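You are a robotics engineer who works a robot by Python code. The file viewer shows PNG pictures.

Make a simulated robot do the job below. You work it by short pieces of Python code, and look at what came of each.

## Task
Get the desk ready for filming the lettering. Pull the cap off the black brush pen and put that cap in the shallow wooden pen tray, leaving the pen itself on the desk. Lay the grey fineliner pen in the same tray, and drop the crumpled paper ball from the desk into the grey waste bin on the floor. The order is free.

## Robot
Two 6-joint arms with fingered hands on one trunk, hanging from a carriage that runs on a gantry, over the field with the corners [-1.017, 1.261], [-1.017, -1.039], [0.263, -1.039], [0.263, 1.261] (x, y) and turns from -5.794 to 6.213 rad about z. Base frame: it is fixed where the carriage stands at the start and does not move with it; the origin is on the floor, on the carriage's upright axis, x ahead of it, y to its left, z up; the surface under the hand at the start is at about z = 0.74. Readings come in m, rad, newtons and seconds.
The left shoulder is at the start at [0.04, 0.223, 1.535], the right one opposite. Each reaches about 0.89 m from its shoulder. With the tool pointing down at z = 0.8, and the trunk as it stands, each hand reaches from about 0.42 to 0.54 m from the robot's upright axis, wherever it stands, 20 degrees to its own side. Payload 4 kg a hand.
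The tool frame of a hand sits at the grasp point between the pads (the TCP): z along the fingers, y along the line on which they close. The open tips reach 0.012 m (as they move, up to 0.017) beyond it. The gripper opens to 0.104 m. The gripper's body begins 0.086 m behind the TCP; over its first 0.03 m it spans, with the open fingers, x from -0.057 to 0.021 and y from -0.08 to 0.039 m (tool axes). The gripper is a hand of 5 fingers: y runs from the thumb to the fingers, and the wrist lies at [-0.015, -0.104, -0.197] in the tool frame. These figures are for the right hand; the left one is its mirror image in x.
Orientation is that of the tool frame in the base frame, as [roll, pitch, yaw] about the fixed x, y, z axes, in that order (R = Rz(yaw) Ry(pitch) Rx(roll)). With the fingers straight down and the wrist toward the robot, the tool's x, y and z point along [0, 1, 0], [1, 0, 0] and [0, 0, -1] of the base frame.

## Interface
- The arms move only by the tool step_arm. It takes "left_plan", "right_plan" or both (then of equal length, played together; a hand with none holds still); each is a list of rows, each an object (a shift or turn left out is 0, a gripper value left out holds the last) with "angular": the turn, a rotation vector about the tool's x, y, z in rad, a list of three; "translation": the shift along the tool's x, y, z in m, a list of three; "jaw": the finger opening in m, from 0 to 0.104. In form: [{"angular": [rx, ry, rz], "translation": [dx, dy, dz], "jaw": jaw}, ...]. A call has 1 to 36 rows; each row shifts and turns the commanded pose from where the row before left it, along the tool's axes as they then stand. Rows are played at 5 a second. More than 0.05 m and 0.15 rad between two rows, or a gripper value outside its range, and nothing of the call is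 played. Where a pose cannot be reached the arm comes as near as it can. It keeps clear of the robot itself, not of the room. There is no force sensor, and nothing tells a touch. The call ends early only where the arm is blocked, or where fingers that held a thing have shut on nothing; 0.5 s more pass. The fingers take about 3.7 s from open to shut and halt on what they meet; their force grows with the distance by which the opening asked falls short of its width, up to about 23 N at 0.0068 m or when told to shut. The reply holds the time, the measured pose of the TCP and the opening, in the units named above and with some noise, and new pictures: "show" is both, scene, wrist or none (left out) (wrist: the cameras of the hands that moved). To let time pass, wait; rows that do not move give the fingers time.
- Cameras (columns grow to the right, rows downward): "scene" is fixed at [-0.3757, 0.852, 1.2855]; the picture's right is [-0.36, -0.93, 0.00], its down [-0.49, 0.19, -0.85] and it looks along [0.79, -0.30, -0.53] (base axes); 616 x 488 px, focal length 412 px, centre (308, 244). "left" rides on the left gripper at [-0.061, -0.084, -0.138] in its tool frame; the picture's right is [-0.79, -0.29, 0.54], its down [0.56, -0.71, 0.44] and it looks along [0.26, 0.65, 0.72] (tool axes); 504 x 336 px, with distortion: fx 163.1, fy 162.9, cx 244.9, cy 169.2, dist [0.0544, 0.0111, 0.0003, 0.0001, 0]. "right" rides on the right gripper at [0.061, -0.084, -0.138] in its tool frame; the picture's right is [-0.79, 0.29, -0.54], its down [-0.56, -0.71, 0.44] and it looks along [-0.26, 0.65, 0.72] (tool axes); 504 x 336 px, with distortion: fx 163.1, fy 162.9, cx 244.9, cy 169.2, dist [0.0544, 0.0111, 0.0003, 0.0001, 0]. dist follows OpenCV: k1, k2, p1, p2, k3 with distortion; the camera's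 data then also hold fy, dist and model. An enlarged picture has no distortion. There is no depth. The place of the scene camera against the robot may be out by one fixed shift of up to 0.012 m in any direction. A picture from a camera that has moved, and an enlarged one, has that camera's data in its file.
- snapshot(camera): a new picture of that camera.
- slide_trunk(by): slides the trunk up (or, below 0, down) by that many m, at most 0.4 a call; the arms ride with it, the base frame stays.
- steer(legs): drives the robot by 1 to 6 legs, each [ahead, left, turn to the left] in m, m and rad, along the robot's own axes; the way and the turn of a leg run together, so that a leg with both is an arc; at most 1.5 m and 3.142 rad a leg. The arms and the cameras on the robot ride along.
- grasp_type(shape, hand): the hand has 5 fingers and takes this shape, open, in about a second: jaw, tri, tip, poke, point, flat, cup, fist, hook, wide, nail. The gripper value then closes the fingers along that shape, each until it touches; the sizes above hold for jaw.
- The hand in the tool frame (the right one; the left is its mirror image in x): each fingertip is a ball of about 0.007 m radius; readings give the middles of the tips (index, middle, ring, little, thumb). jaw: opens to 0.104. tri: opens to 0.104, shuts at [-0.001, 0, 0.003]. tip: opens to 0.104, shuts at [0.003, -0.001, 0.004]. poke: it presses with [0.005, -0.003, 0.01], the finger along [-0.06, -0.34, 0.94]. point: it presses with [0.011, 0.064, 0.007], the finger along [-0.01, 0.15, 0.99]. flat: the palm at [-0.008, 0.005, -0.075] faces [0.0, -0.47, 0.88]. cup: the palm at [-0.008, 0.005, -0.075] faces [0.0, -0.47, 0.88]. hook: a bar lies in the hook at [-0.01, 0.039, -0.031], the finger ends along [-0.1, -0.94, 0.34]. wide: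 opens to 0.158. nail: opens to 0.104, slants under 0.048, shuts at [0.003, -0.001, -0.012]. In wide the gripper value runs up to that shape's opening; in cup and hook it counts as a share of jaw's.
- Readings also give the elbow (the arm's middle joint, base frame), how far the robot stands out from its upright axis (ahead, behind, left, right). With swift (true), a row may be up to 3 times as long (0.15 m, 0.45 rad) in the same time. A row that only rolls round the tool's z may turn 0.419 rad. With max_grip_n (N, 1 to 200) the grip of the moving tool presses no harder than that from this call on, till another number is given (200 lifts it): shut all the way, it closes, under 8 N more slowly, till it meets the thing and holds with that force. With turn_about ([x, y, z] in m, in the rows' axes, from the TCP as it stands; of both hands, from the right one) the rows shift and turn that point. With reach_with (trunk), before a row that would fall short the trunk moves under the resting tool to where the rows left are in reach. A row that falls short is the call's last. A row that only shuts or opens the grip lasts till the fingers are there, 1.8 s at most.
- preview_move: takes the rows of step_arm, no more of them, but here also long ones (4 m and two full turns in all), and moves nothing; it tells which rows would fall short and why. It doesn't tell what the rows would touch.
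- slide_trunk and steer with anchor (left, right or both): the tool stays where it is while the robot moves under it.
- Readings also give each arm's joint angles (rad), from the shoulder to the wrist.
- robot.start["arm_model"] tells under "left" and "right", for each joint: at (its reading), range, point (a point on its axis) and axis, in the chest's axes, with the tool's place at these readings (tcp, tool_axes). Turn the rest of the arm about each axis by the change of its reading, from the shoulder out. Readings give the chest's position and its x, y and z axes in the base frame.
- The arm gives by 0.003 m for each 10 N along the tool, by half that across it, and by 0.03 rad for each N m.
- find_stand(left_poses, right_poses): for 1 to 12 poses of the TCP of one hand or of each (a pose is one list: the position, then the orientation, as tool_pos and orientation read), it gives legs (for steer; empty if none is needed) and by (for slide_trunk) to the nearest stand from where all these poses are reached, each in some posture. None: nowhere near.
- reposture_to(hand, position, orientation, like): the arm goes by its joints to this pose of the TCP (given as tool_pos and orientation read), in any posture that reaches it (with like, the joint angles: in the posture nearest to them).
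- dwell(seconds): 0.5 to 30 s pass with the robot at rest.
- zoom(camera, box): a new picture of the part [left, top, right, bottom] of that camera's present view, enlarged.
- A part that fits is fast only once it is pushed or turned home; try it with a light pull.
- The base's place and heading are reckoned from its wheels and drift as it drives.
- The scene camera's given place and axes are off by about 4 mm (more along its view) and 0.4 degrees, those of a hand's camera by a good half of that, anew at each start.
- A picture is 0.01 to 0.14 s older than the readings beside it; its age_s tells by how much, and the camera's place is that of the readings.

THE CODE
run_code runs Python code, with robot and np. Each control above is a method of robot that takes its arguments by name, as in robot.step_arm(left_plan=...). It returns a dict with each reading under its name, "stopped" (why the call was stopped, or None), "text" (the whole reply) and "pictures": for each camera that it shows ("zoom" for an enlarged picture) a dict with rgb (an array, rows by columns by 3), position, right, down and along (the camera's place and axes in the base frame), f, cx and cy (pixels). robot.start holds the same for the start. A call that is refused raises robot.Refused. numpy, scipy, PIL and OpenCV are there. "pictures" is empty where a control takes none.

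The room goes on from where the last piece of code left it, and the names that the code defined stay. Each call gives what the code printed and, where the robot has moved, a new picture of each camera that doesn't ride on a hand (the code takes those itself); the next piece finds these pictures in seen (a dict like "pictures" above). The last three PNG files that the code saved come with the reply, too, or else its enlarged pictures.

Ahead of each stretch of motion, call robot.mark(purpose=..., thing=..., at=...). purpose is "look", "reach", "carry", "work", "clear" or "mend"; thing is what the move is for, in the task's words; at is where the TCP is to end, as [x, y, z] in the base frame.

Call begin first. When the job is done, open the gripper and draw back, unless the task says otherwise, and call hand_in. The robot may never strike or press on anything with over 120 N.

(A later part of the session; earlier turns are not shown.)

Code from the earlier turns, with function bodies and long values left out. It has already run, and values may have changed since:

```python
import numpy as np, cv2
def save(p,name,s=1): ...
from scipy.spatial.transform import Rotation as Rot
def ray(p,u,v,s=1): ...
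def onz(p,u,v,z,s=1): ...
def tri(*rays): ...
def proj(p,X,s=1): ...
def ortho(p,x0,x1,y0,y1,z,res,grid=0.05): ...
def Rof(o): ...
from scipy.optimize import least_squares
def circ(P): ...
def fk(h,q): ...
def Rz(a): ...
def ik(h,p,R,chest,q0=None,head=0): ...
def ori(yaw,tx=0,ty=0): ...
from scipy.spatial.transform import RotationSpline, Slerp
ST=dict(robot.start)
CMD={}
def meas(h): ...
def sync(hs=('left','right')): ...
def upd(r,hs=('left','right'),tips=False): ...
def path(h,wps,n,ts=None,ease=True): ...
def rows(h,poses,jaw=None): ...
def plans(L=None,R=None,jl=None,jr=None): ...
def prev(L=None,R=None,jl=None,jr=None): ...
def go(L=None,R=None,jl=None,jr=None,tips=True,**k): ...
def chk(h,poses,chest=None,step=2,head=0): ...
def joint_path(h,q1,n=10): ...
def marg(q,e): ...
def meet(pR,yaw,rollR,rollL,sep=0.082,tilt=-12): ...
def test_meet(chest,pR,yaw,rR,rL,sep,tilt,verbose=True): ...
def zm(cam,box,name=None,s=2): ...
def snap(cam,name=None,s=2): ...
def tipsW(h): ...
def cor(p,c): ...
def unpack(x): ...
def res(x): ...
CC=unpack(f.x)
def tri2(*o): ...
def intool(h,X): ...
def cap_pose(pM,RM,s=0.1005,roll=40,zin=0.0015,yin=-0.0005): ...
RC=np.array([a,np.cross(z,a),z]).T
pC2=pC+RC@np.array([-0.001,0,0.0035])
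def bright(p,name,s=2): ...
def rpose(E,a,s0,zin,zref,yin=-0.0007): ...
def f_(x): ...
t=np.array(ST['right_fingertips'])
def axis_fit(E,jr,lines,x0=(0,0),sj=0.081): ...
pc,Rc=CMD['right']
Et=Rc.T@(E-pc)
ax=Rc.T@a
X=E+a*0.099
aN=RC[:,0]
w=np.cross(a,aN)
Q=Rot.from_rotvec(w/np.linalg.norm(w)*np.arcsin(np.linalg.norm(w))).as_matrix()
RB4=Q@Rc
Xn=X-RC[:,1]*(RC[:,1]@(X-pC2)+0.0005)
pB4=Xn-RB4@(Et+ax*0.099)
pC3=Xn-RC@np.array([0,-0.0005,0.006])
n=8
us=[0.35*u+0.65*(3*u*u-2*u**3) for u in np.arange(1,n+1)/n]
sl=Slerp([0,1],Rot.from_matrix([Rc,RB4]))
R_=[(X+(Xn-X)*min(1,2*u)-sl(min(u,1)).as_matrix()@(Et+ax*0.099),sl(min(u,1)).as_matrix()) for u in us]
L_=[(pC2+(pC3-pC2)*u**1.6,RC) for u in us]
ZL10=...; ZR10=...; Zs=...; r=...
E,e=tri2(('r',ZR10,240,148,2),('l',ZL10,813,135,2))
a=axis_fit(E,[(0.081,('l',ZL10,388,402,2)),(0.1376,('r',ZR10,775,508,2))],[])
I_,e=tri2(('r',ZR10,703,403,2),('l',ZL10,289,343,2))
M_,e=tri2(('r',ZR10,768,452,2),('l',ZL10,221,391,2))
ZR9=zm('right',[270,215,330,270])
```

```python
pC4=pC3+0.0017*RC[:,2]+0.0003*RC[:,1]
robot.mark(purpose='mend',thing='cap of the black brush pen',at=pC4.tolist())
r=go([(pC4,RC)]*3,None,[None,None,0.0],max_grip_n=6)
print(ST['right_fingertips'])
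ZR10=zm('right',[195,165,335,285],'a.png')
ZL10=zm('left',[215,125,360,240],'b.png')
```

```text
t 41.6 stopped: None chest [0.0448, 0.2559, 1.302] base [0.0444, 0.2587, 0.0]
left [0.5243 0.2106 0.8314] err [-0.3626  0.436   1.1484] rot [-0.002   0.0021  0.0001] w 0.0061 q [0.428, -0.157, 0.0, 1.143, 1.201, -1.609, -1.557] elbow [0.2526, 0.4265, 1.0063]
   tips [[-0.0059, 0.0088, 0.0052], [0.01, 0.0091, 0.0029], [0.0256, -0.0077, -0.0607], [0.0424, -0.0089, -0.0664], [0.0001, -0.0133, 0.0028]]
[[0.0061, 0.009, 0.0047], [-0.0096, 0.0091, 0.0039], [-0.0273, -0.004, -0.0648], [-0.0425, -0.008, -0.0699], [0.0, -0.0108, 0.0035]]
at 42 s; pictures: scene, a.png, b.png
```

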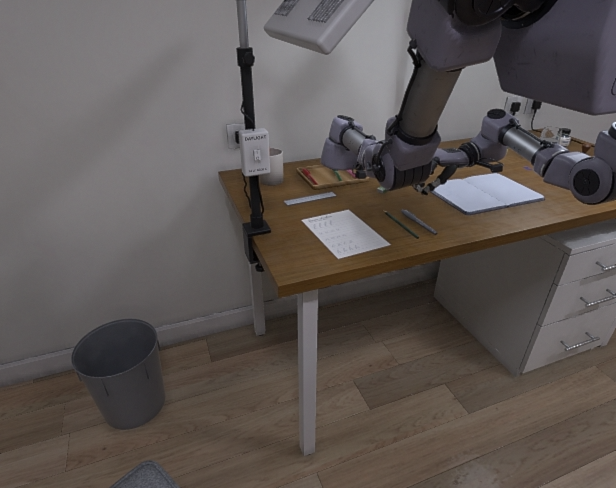

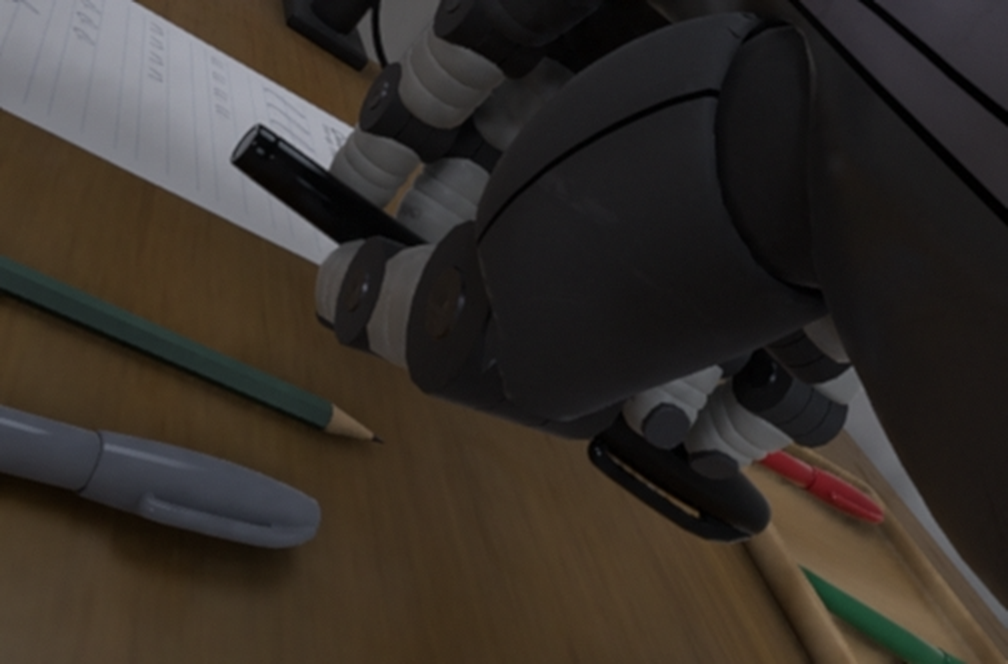

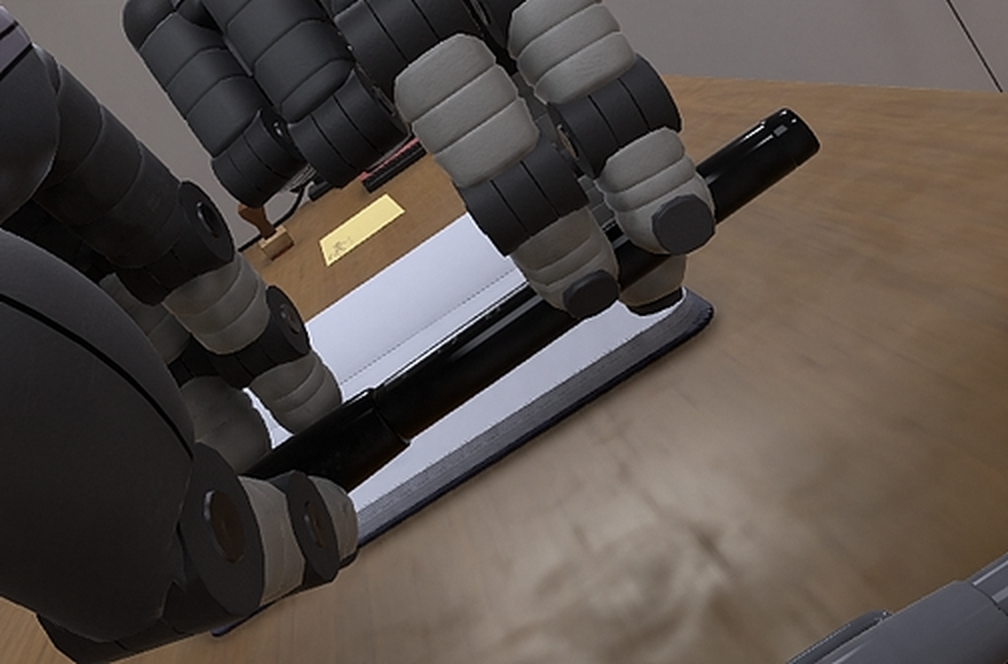

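```python
E,e=tri2(('r',ZR10,244,143,2),('l',ZL10,806,129,2));print(E,e,intool('right',E))
a=axis_fit(E,[(0.081,('l',ZL10,392,415,2)),(0.1376,('r',ZR10,757,519,2))],[])
for s in (0.081,0.093,0.11): print(s,intool('left',E+a*s))
I_,e=tri2(('r',ZR10,658,410,2),('l',ZL10,307,402,2));print('index',e,intool('left',I_))
M_,e=tri2(('r',ZR10,716,446,2),('l',ZL10,238,443,2));print('middle',e,intool('left',M_));print(a)
robot.mark(purpose='work',thing='cap of the black brush pen',at=(pC4+0.035*a).tolist())
r=go([(pC4+a*k,RC) for k in (0,0,0.001,0.002,0.003)],[(pB4-a*k,RB4) for k in (0,0,0.001,0.002,0.003)],0.0,0.0,max_grip_n=12)
ZR11=zm('right',[195,165,335,285],'a.png')
ZL11=zm('left',[215,125,360,240],'b.png')
```

```text
[0.4254 0.2193 0.8285] [0.0005, 0.0005] [0.0303 0.0023 0.0035]
res 0.0008399190388865135
0.081 [-0.0183 -0.0037  0.0082]
0.093 [-0.0063 -0.0039  0.0088]
0.11 [ 0.0106 -0.0043  0.0095]
index [0.0003, 0.0003] [-0.0057  0.0074  0.0068]
middle [0.0001, 0.0001] [0.0101 0.0077 0.0064]
[ 0.9912 -0.1143 -0.0666]
t 43.1 stopped: None chest [0.0448, 0.2559, 1.302] base [0.0444, 0.2587, 0.0]
left [0.5267 0.21   0.8306] err [-0.9363  0.1788  0.5483] rot [-0.002   0.0021  0.0001] w 0.0034 q [0.44, -0.157, 0.0, 1.124, 1.201, -1.604, -1.564] elbow [0.253, 0.4248, 1.0056]
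   tips [[-0.0063, 0.0032, 0.0033], [0.0099, 0.0049, 0.0032], [0.0276, -0.0067, -0.0611], [0.0426, -0.0081, -0.0671], [-0.0005, -0.0083, 0.0022]]
right [0.4522 0.2129 0.8309] err [-0.1943 -0.0662 -0.0784] rot [-0.0042 -0.0028 -0.0006] w 0.0058 q [0.044, 0.012, 0.0, 1.712, 1.285, -1.538, -1.363] elbow [0.1286, 0.0288, 0.9576]
   tips [[0.0061, 0.009, 0.0047], [-0.0101, 0.0082, 0.003], [-0.0275, -0.0044, -0.0647], [-0.0427, -0.0068, -0.0713], [0.0007, -0.0109, 0.0026]]
at 43 s; pictures: scene, a.png, b.png
```

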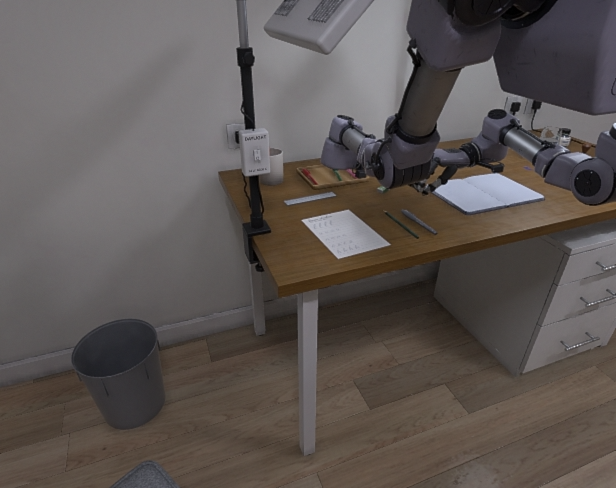

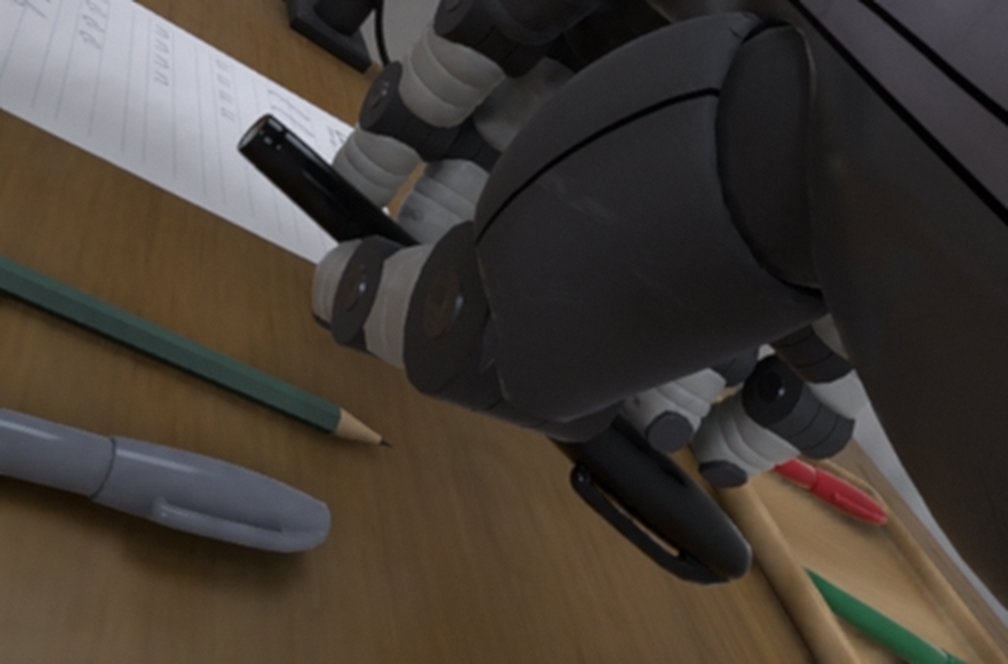

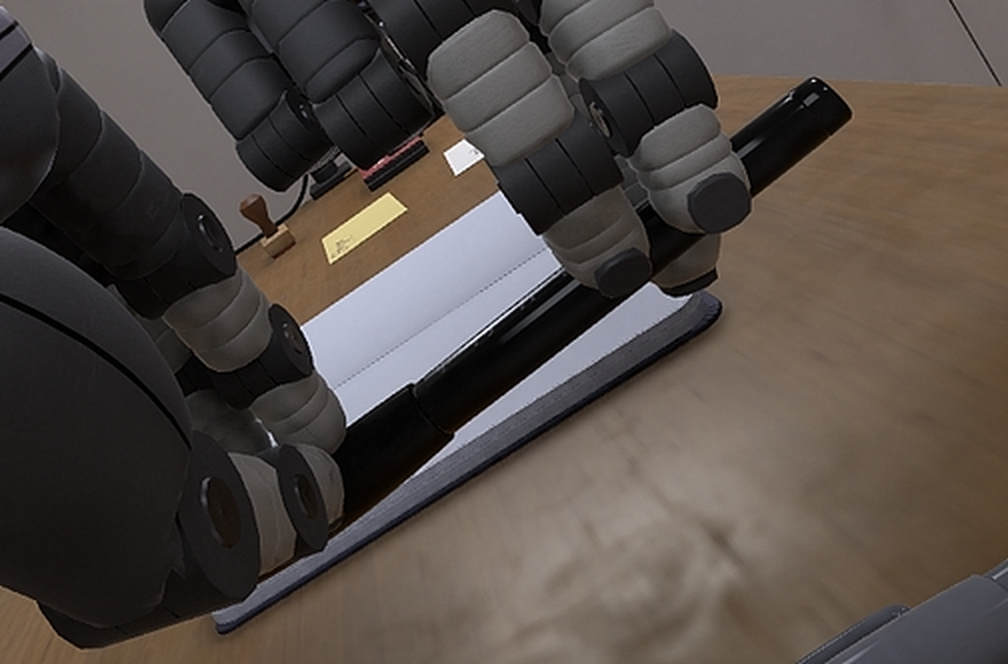

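```python
E,e=tri2(('r',ZR11,251,131,2),('l',ZL11,835,96,2));print(E,e,intool('right',E))
a=axis_fit(E,[(0.081,('l',ZL11,433,410,2)),(0.1376,('r',ZR11,738,562,2))],[])
for s in (0.081,0.093,0.11): print(s,intool('left',E+a*s))
robot.mark(purpose='mend',thing='cap of the black brush pen',at=(E+a*0.098).tolist())
r=go([CMD['left']],None,0.025)
print(ST['right_fingertips'])
ZR11=zm('right',[195,165,335,285],'a.png')
ZL11=zm('left',[215,125,360,240],'b.png')
Zs=zm('scene',[385,165,440,208],'c.png',1.5)
```

```text
[0.4239 0.2198 0.831 ] [0.0011, 0.0011] [0.0288 0.0034 0.0026]
res 0.00019541014118863026
0.081 [-0.023  -0.0038  0.012 ]
0.093 [-0.0111 -0.0043  0.0136]
0.11 [ 0.0058 -0.0049  0.0158]
t 44.0 stopped: None chest [0.0448, 0.2559, 1.302] base [0.0444, 0.2587, 0.0]
left [0.5297 0.2096 0.8299] err [ 2.0637 -0.2212 -0.1517] rot [-0.002   0.0021  0.0001] w 0.0241 q [0.443, -0.157, 0.0, 1.121, 1.201, -1.604, -1.564] elbow [0.2568, 0.4241, 1.0077]
   tips [[-0.0067, 0.0202, 0.0038], [0.0094, 0.0189, 0.0041], [0.0262, -0.0069, -0.056], [0.0417, -0.0099, -0.0623], [-0.0005, -0.0198, 0.0035]]
[[0.0061, 0.009, 0.0047], [-0.0104, 0.0088, 0.0038], [-0.0275, -0.0044, -0.0647], [-0.0427, -0.0068, -0.0713], [0.0002, -0.0111, 0.0025]]
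at 44 s; pictures: scene, a.png, b.png, c.png
```

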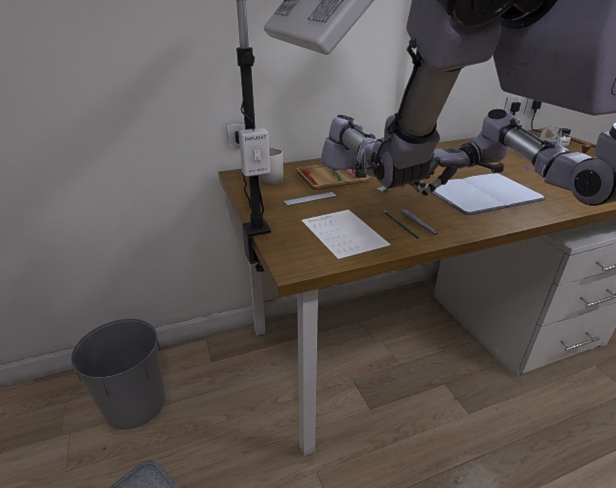

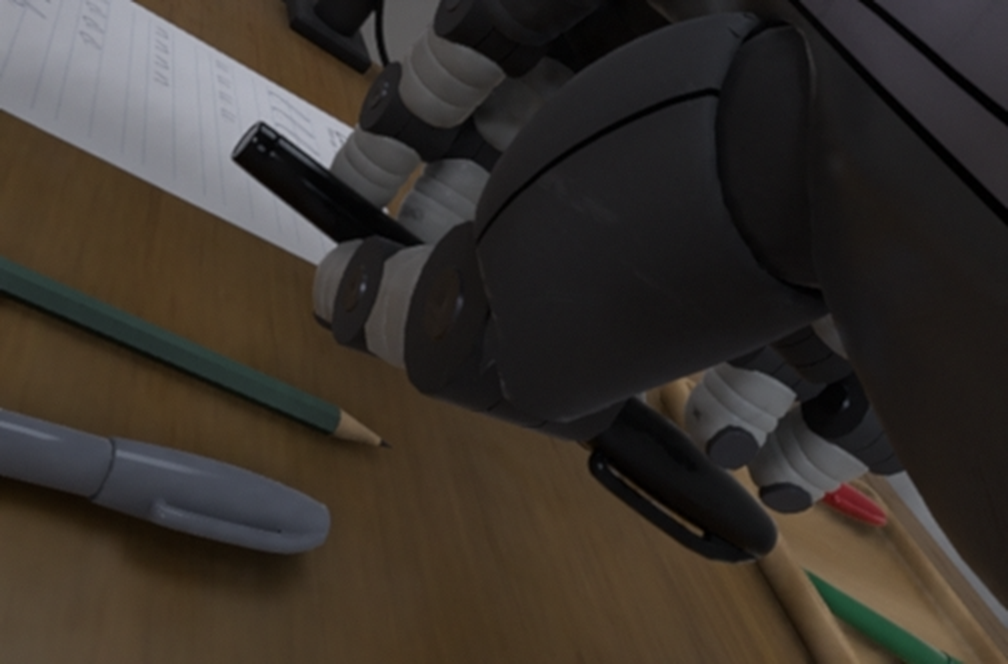

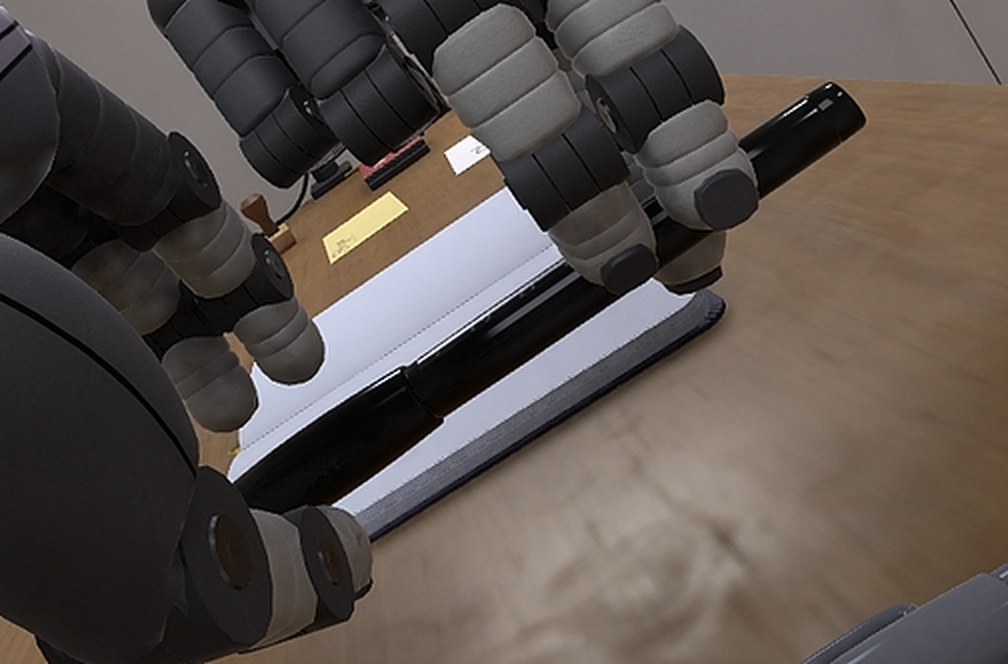

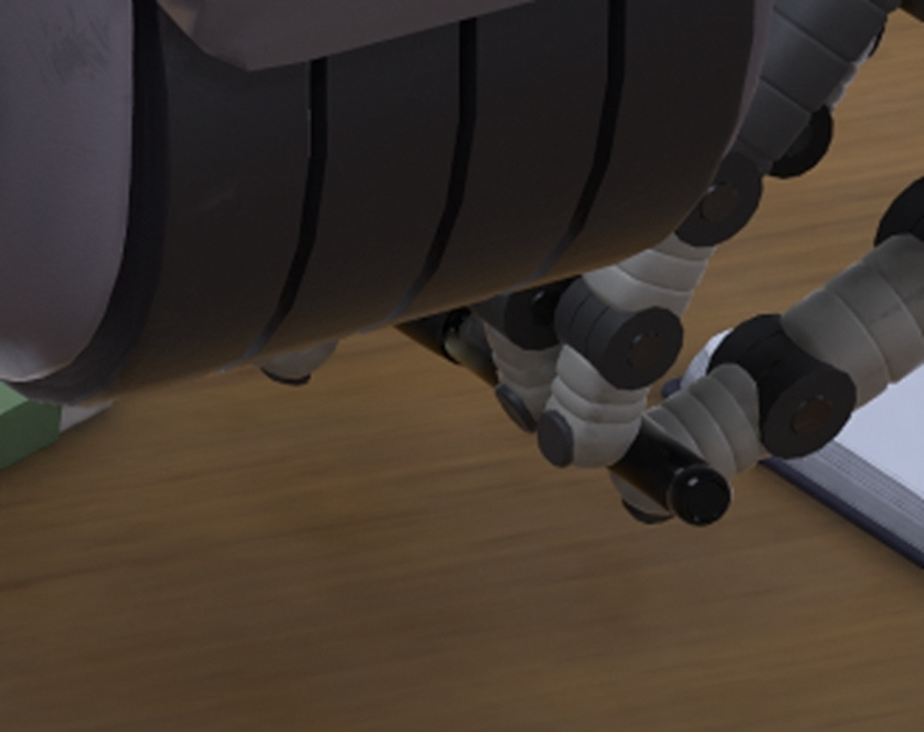

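```python
E,e=tri2(('r',ZR11,244,140,2),('l',ZL11,850,102,2));print(E,e,intool('right',E))
a=axis_fit(E,[(0.081,('l',ZL11,422,394,2)),(0.1376,('r',ZR11,764,540,2))],[])
for s in (0.081,0.093,0.11): print(s,intool('left',E+a*s))
I_,e=tri2(('r',ZR11,722,424,2),('l',ZL11,291,349,2));print('index',e,intool('left',I_))
M_,e=tri2(('r',ZR11,785,474,2),('l',ZL11,223,397,2));print('middle',e,intool('left',M_))
Xl=intool('left',E+a*0.098);bias=(intool('left',I_)+intool('left',M_))/2-np.array([0.0014,0.0195,0.0047]);print(Xl,bias)
Xl=Xl-bias
pc,Rc=CMD['left'];X=pc+Rc@Xl
z=Rc[:,2]-a*(a@Rc[:,2]);z/=np.linalg.norm(z);RC5=np.array([a,np.cross(z,a),z]).T
pC5=X-RC5@np.array([0,-0.0018,0.0040]);print(pC5,Rc.T@(pC5-pc))
r=go(path('left',[(pC5,RC5)],4))
ZR11=zm('right',[195,165,335,285],'a.png')
ZL11=zm('left',[215,125,360,240],'b.png')
Zs=zm('scene',[385,165,440,208],'c.png',1.5)
```

```text
[0.4234 0.22   0.8291] [0.0007, 0.0007] [0.0293 0.0022 0.0042]
res 0.0002179032463982128
0.081 [-0.026  -0.0011  0.0086]
0.093 [-0.014  -0.0011  0.0095]
0.11 [ 0.0029 -0.001   0.0108]
index [0.0002, 0.0002] [-0.0081  0.0197  0.0043]
middle [0.0001, 0.0001] [0.0093 0.02   0.0055]
[-0.009  -0.001   0.0099] [-0.0008  0.0003  0.0002]
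[0.5193 0.2067 0.8261] [-0.0079  0.0004  0.0057]
t 45.1 stopped: None chest [0.0449, 0.2558, 1.302] base [0.0445, 0.2587, 0.0]
left [0.5202 0.208  0.8261] err [ 0.8972  1.3373 -0.0241] rot [ 0.0009 -0.001  -0.0021] w 0.0241 q [0.485, -0.164, 0.0, 1.035, 1.196, -1.646, -1.56] elbow [0.2706, 0.4248, 1.0155]
   tips [[-0.0067, 0.0202, 0.0038], [0.0094, 0.0189, 0.0041], [0.0262, -0.0069, -0.056], [0.0417, -0.0099, -0.0623], [-0.0005, -0.0198, 0.0035]]
at 45 s; pictures: scene, a.png, b.png, c.png
```

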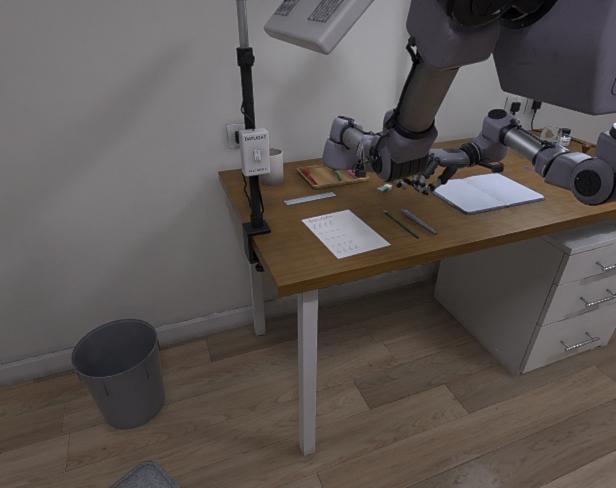

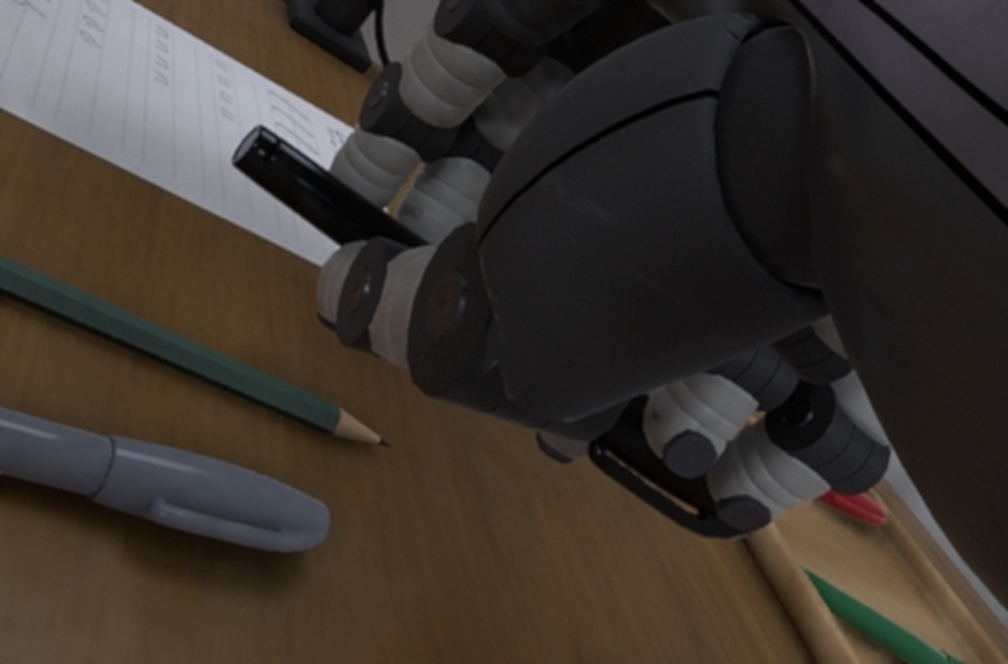

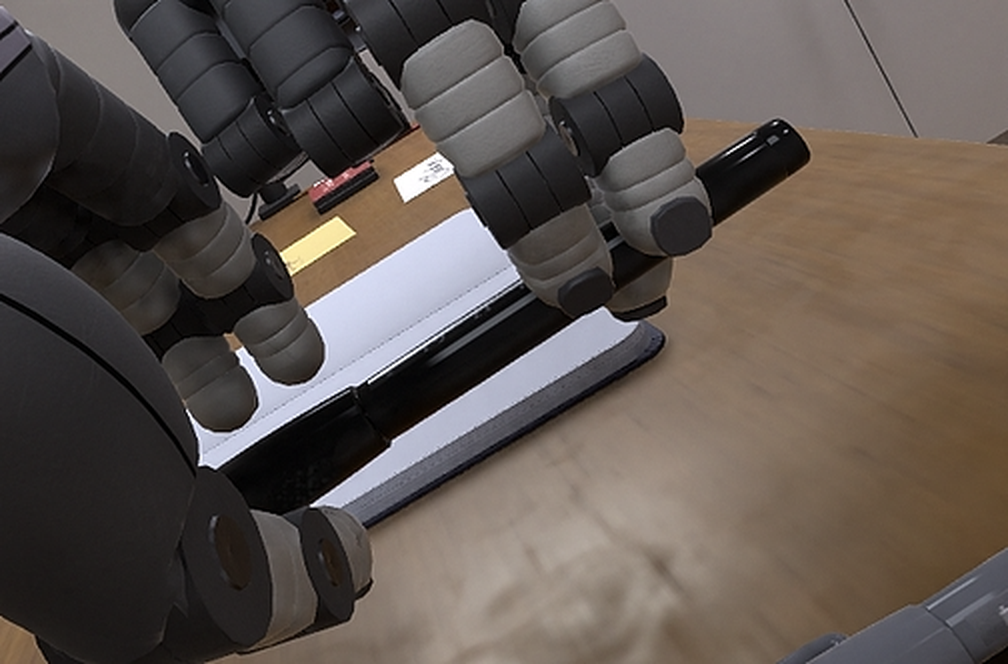

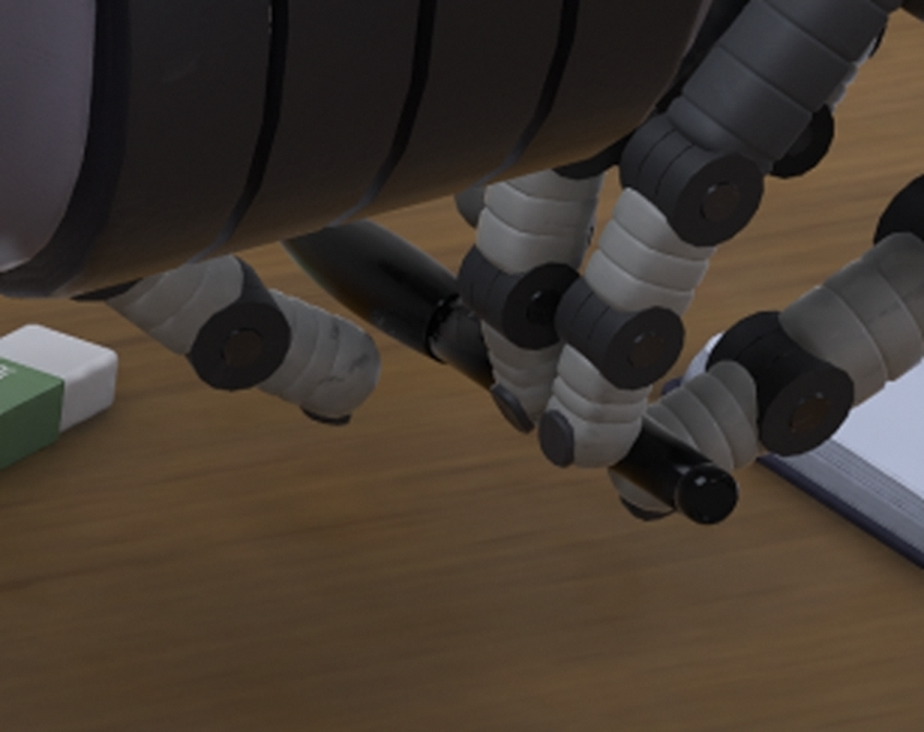

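```python
E,e=tri2(('r',ZR11,245,143,2),('l',ZL11,797,139,2));print(E,e,intool('right',E))
ZR9=zm('right',[262,215,325,272]);bright(ZR9,'a.png')
a=axis_fit(E,[(0.081,('l',ZL11,373,415,2)),(0.1376,('r',ZR11,759,516,2))],[])
for s in (0.081,0.093,0.11): print(s,intool('left',E+a*s))
I_,e=tri2(('r',ZR11,681,425,2),('l',ZL11,291,349,2));print('index',e,intool('left',I_))
M_,e=tri2(('r',ZR11,745,487,2),('l',ZL11,223,397,2));print('middle',e,intool('left',M_))
J_,e=tri2(('s',Zs,456,328,1.5),('l',ZL11,373,415,2));print('joint s/l',e,intool('left',J_))
T_,e=tri2(('s',Zs,337,372,1.5),('l',ZL11,330,548,2));print('thumb s/l',e,intool('left',T_))
print(proj(cor(ZR9,CC['r']),[I_,M_,E+a*0.093,E+a*0.11,E+a*0.1376],2))
```

```text
[0.4233 0.2185 0.8293] [0.0004, 0.0004] [0.0293 0.0013 0.0032]
res 0.0004899641061592783
0.081 [-0.0164 -0.0016  0.003 ]
0.093 [-0.0044 -0.002   0.0025]
0.11 [ 0.0126 -0.0026  0.0019]
index [0.0, 0.0] [-0.0067  0.0202  0.0043]
middle [0.0002, 0.0002] [0.0108 0.0207 0.0061]
joint s/l [0.0003, 0.0003] [-0.0167 -0.0022  0.0035]
thumb s/l [0.0008, 0.0008] [-0.0002 -0.019   0.0048]
[[539.0995 305.6076]
 [676.2797 435.4437]
 [395.1233 276.3206]
 [515.5038 363.8842]
 [699.7632 497.9126]]
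at 45 s; pictures: a.png
```

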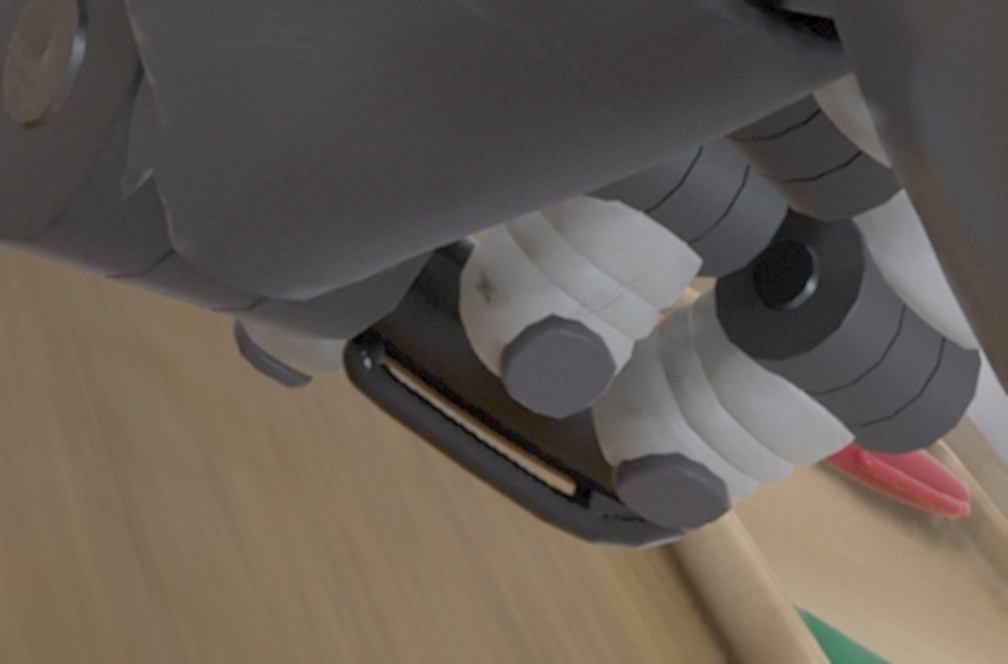

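```python
z=RC5[:,2]-a*(a@RC5[:,2]);z/=np.linalg.norm(z);RC6=np.array([a,np.cross(z,a),z]).T
pC6=pC5-0.0014*RC5[:,2]
robot.mark(purpose='mend',thing='cap of the black brush pen',at=pC6.tolist())
r=go([(pC6,RC6)]*3,None,[None,None,0.0],max_grip_n=6)
print(ST['right_fingertips'])
ZR11=zm('right',[195,165,335,285],'a.png')
ZL11=zm('left',[215,125,360,240],'b.png')
Zs=zm('scene',[385,165,440,208],'c.png',1.5)
```

```text
t 47.1 stopped: None chest [0.0448, 0.2559, 1.302] base [0.0444, 0.2587, 0.0]
left [0.5202 0.2085 0.8271] err [ 0.681   0.9597 -0.0932] rot [-0.0037  0.0011 -0.007 ] w 0.0081 q [0.442, -0.161, 0.0, 1.107, 1.199, -1.62, -1.532] elbow [0.2543, 0.4249, 1.0044]
   tips [[-0.0058, 0.0102, 0.0038], [0.0103, 0.0093, 0.0046], [0.0261, -0.0074, -0.0596], [0.0422, -0.0093, -0.0648], [-0.0002, -0.0149, 0.0031]]
[[0.0061, 0.009, 0.0047], [-0.0104, 0.0088, 0.0038], [-0.0275, -0.0044, -0.0647], [-0.0427, -0.0068, -0.0713], [0.0002, -0.0111, 0.0025]]
at 47 s; pictures: scene, a.png, b.png, c.png
```

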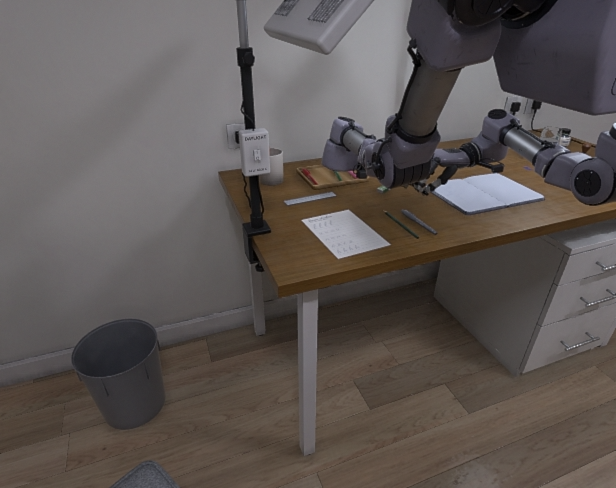

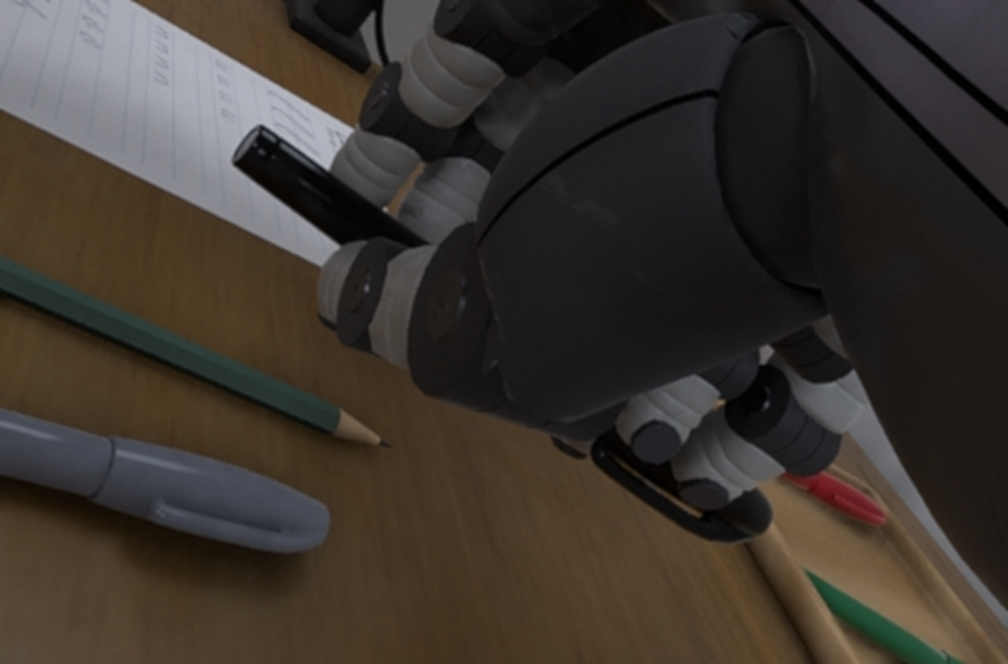

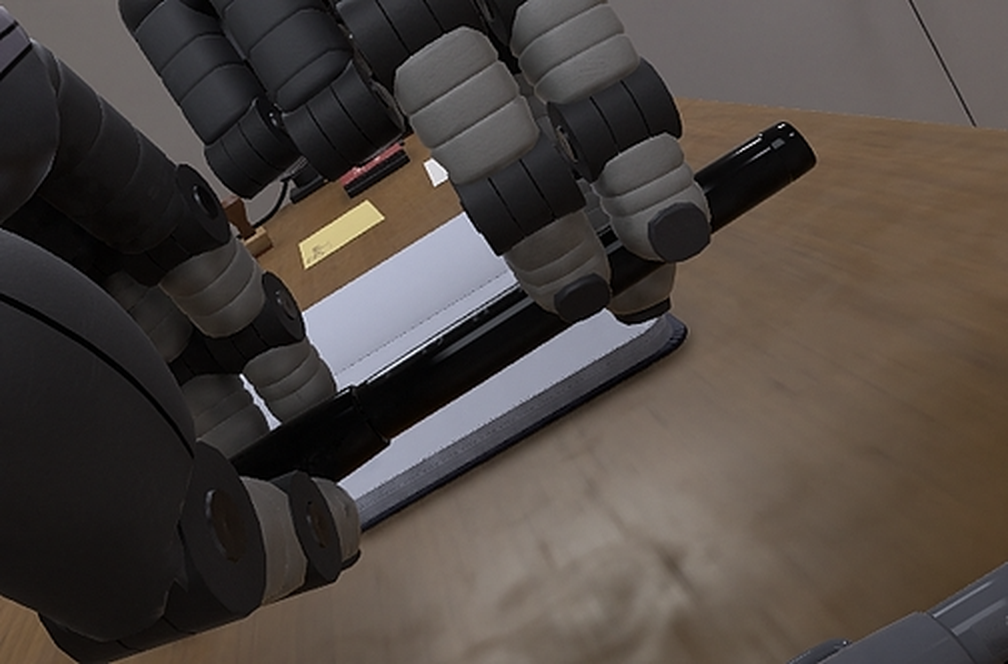

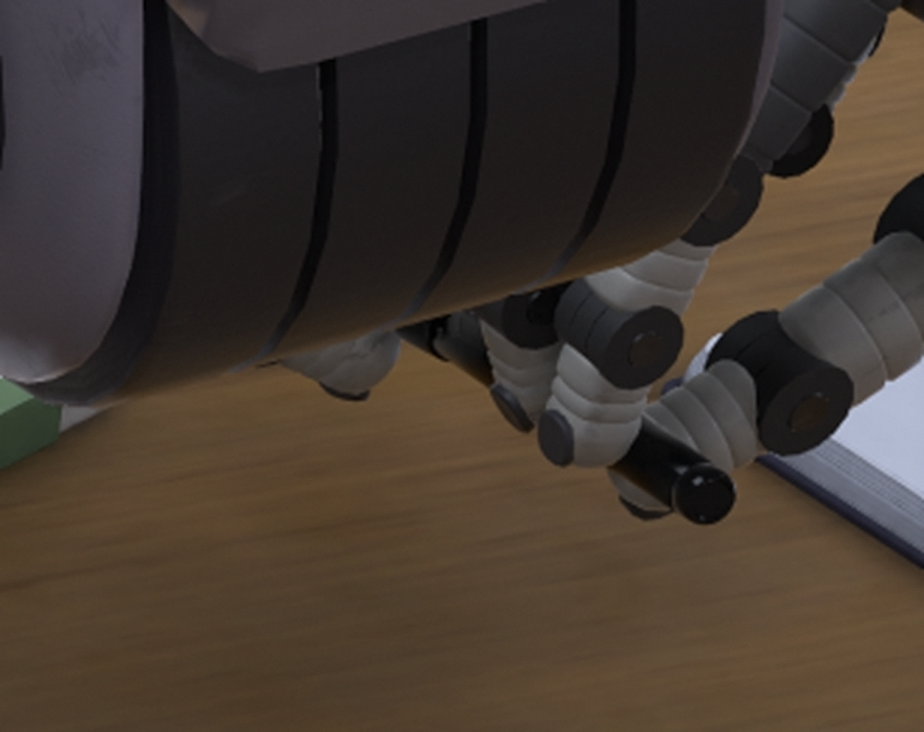

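```python
robot.mark(purpose='work',thing='cap of the black brush pen',at=(pC6+0.035*a).tolist())
r=go([CMD['left']],[CMD['right']],0.0,0.0,max_grip_n=15)
ZR12=zm('right',[195,165,335,285],'a.png')
ZL12=zm('left',[215,125,360,240],'b.png')
```

```text
t 47.8 stopped: None chest [0.0448, 0.2559, 1.302] base [0.0444, 0.2587, 0.0]
left [0.5201 0.2084 0.8272] err [0.581  0.8597 0.0068] rot [-0.0037  0.0011 -0.007 ] w 0.0064 q [0.442, -0.161, 0.0, 1.107, 1.199, -1.62, -1.532] elbow [0.2543, 0.4249, 1.0044]
   tips [[-0.0058, 0.0102, 0.0038], [0.0107, 0.01, 0.0049], [0.0273, -0.0058, -0.065], [0.0427, -0.0081, -0.0691], [-0.0001, -0.0132, 0.0034]]
right [0.4523 0.2129 0.831 ] err [-0.0943 -0.0662  0.0216] rot [-0.0044 -0.0047  0.0004] w 0.0057 q [0.044, 0.012, 0.0, 1.712, 1.285, -1.538, -1.363] elbow [0.1299, 0.0298, 0.9557]
   tips [[0.0061, 0.009, 0.0047], [-0.0104, 0.0088, 0.0038], [-0.0275, -0.0044, -0.0647], [-0.0427, -0.0068, -0.0713], [0.0, -0.01, 0.0027]]
at 48 s; pictures: scene, a.png, b.png
```

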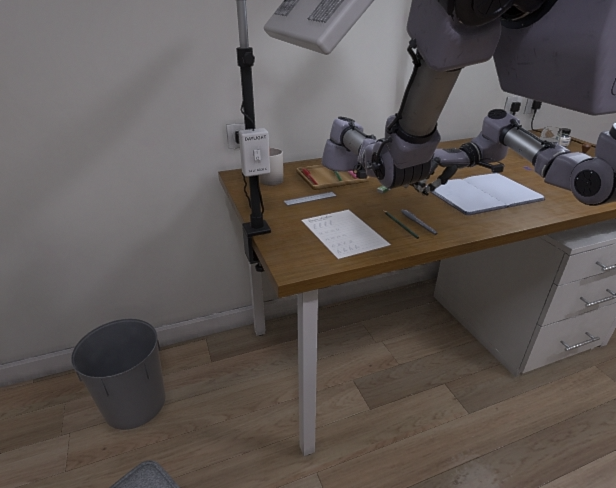

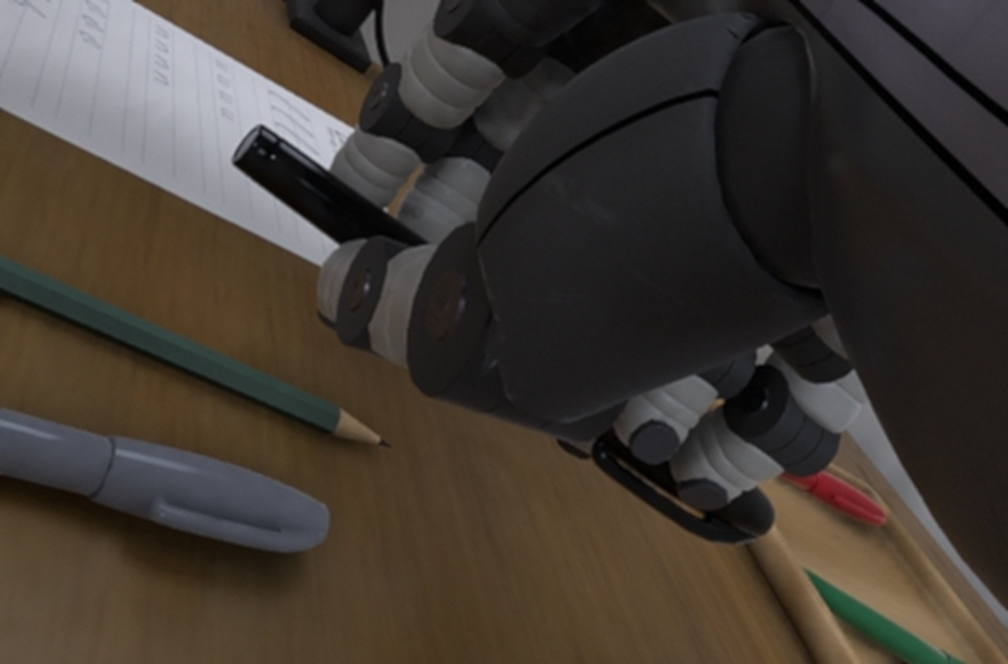

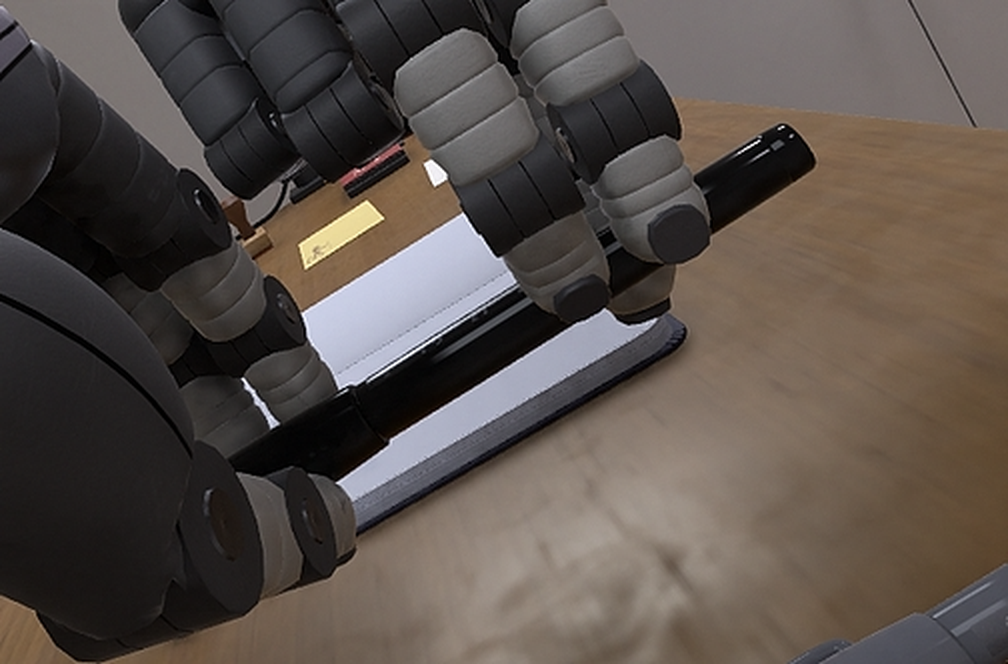

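```python
pR0,RR0=CMD['right'];ks=(0.001,0.002,0.0035,0.005)
r=go([(pC6+a*k,RC6) for k in ks],[(pR0-a*k,RR0) for k in ks])
ZR12=zm('right',[195,165,335,285],'a.png')
ZL12=zm('left',[215,125,360,240],'b.png')
```

```text
t 49.1 stopped: None chest [0.0448, 0.2559, 1.302] base [0.0444, 0.2587, 0.0]
left [0.5234 0.2063 0.8279] err [-1.08   -0.7088  1.0332] rot [-0.0037  0.0011  0.002 ] w 0.0065 q [0.454, -0.161, 0.0, 1.086, 1.199, -1.607, -1.538] elbow [0.2603, 0.4228, 1.0118]
   tips [[-0.0071, 0.0093, 0.004], [0.0096, 0.0091, 0.0039], [0.0264, -0.0046, -0.0657], [0.0429, -0.0082, -0.0705], [-0.0001, -0.0132, 0.0034]]
right [0.4467 0.2142 0.8304] err [-0.7333  0.7023 -0.9048] rot [-0.0042 -0.0028  0.0014] w 0.0056 q [0.028, 0.009, 0.0, 1.731, 1.283, -1.538, -1.36] elbow [0.1237, 0.03, 0.9539]
   tips [[0.0061, 0.009, 0.0047], [-0.0104, 0.0088, 0.0038], [-0.0275, -0.0044, -0.0647], [-0.0427, -0.0068, -0.0713], [0.0, -0.01, 0.0027]]
at 49 s; pictures: scene, a.png, b.png
```

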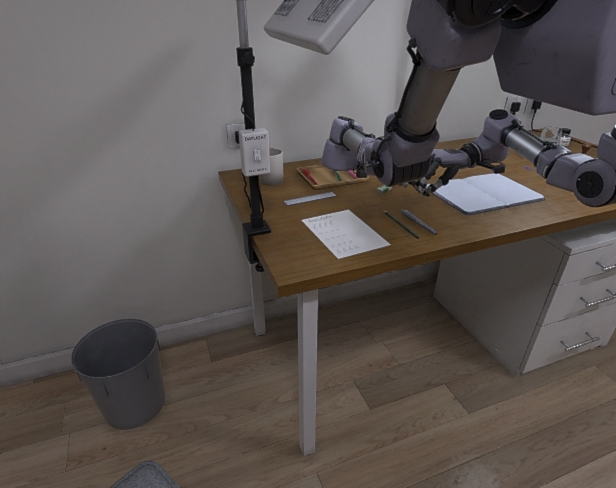

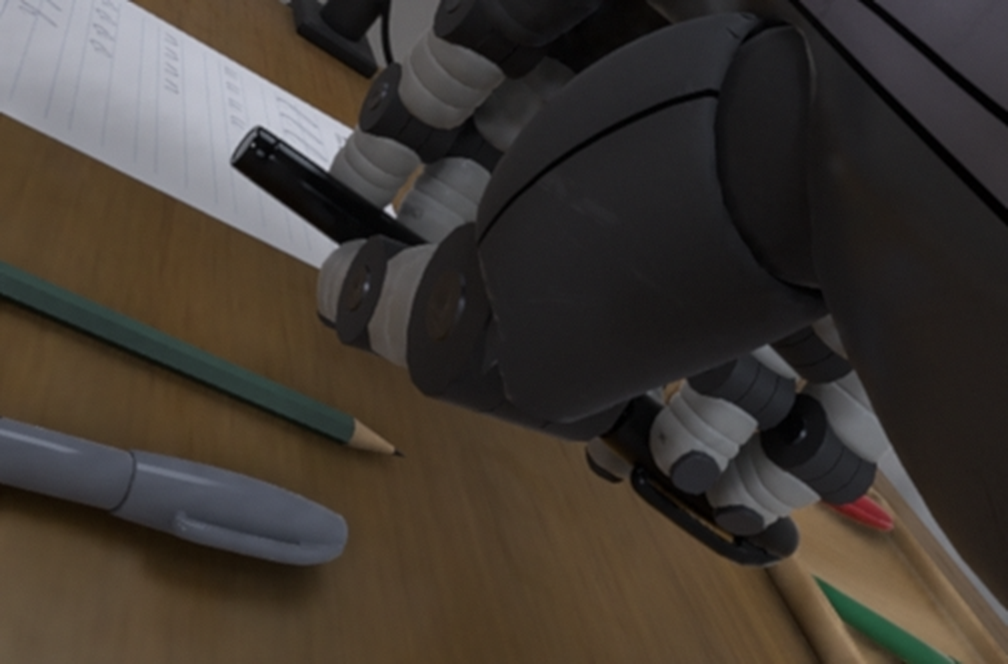

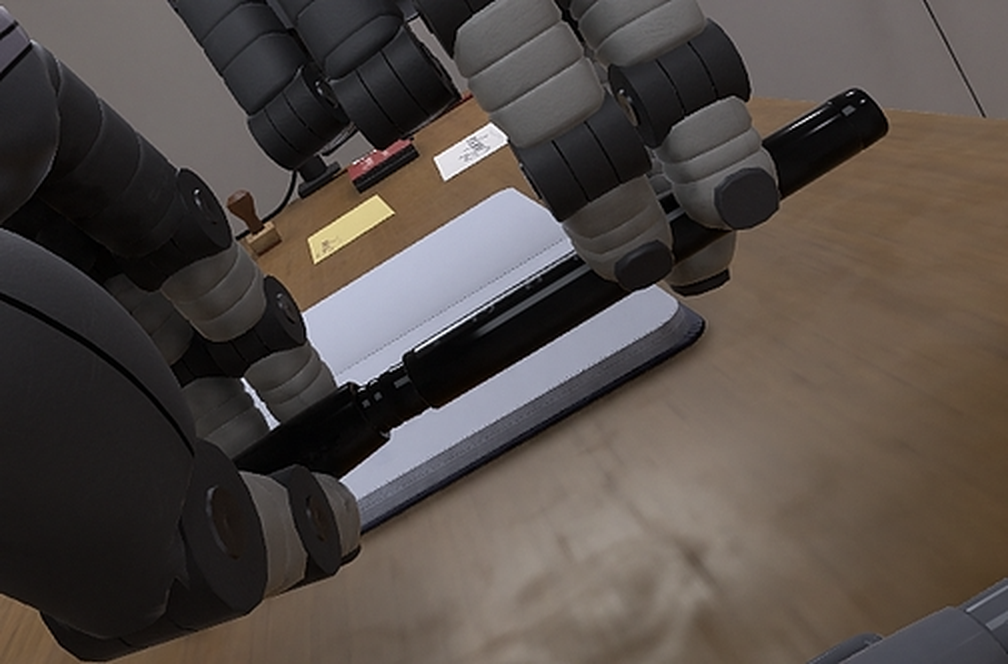

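```python
ks=(0.008,0.013,0.019,0.025,0.030,0.033)
L_=[(pC6+a*k*1.15,RC6) for k in ks];R_=[(pR0-a*(0.005+(k-0.005)*0.75),RR0) for k in ks]
r=prev(L_,R_)
if 'every row' in r['text']:
    robot.mark(purpose='work',thing='cap of the black brush pen',at=L_[-1][0].tolist())
    r=go(L_,R_,max_grip_n=8)
    ZR12=zm('right',[195,165,345,295],'a.png')
    ZL12=zm('left',[215,100,410,240],'b.png')
    R12=snap('right','c.png');L12=snap('left')
```

```text
left_plan 6 max step 0.0069 0.0
right_plan 6 max step 0.0045 0.0
every row is in reach
left fingertips at the last pose, as now bent (base frame): [[0.551, 0.195, 0.828], [0.567, 0.193, 0.827], [0.593, 0.245, 0.87], [0.609, 0.249, 0.871], [0.558, 0.212, 0.814]]
right fingertips at the last pose, as now bent (base frame): [[0.421, 0.225, 0.835], [0.437, 0.223, 0.835], [0.45, 0.171, 0.882], [0.465, 0.164, 0.885], [0.426, 0.209, 0.824]]
t 50.8 stopped: None chest [0.0448, 0.2559, 1.302] base [0.0444, 0.2587, 0.0]
left [0.5572 0.2029 0.8252] err [ 0.0274 -0.6059  0.484 ] rot [-0.0036  0.0021  0.001 ] w 0.007 q [0.623, -0.15, 0.0, 0.799, 1.223, -1.552, -1.644] elbow [0.3085, 0.4269, 1.0427]
   tips [[-0.0062, 0.0095, 0.0037], [0.0103, 0.0096, 0.0049], [0.0275, -0.0044, -0.0663], [0.0428, -0.0069, -0.071], [-0.0003, -0.0156, 0.0036]]
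right [0.4252 0.2159 0.8338] err [-1.3974  0.1698  1.1244] rot [-0.0044 -0.0047  0.0004] w 0.0056 q [-0.033, 0.003, 0.0, 1.805, 1.276, -1.543, -1.351] elbow [0.1007, 0.0327, 0.9556]
   tips [[0.0061, 0.009, 0.0047], [-0.0099, 0.0098, 0.0041], [-0.0275, -0.0044, -0.0647], [-0.0427, -0.0068, -0.0713], [-0.0003, -0.0106, 0.0031]]
at 51 s; pictures: scene, a.png, b.png, c.png
```

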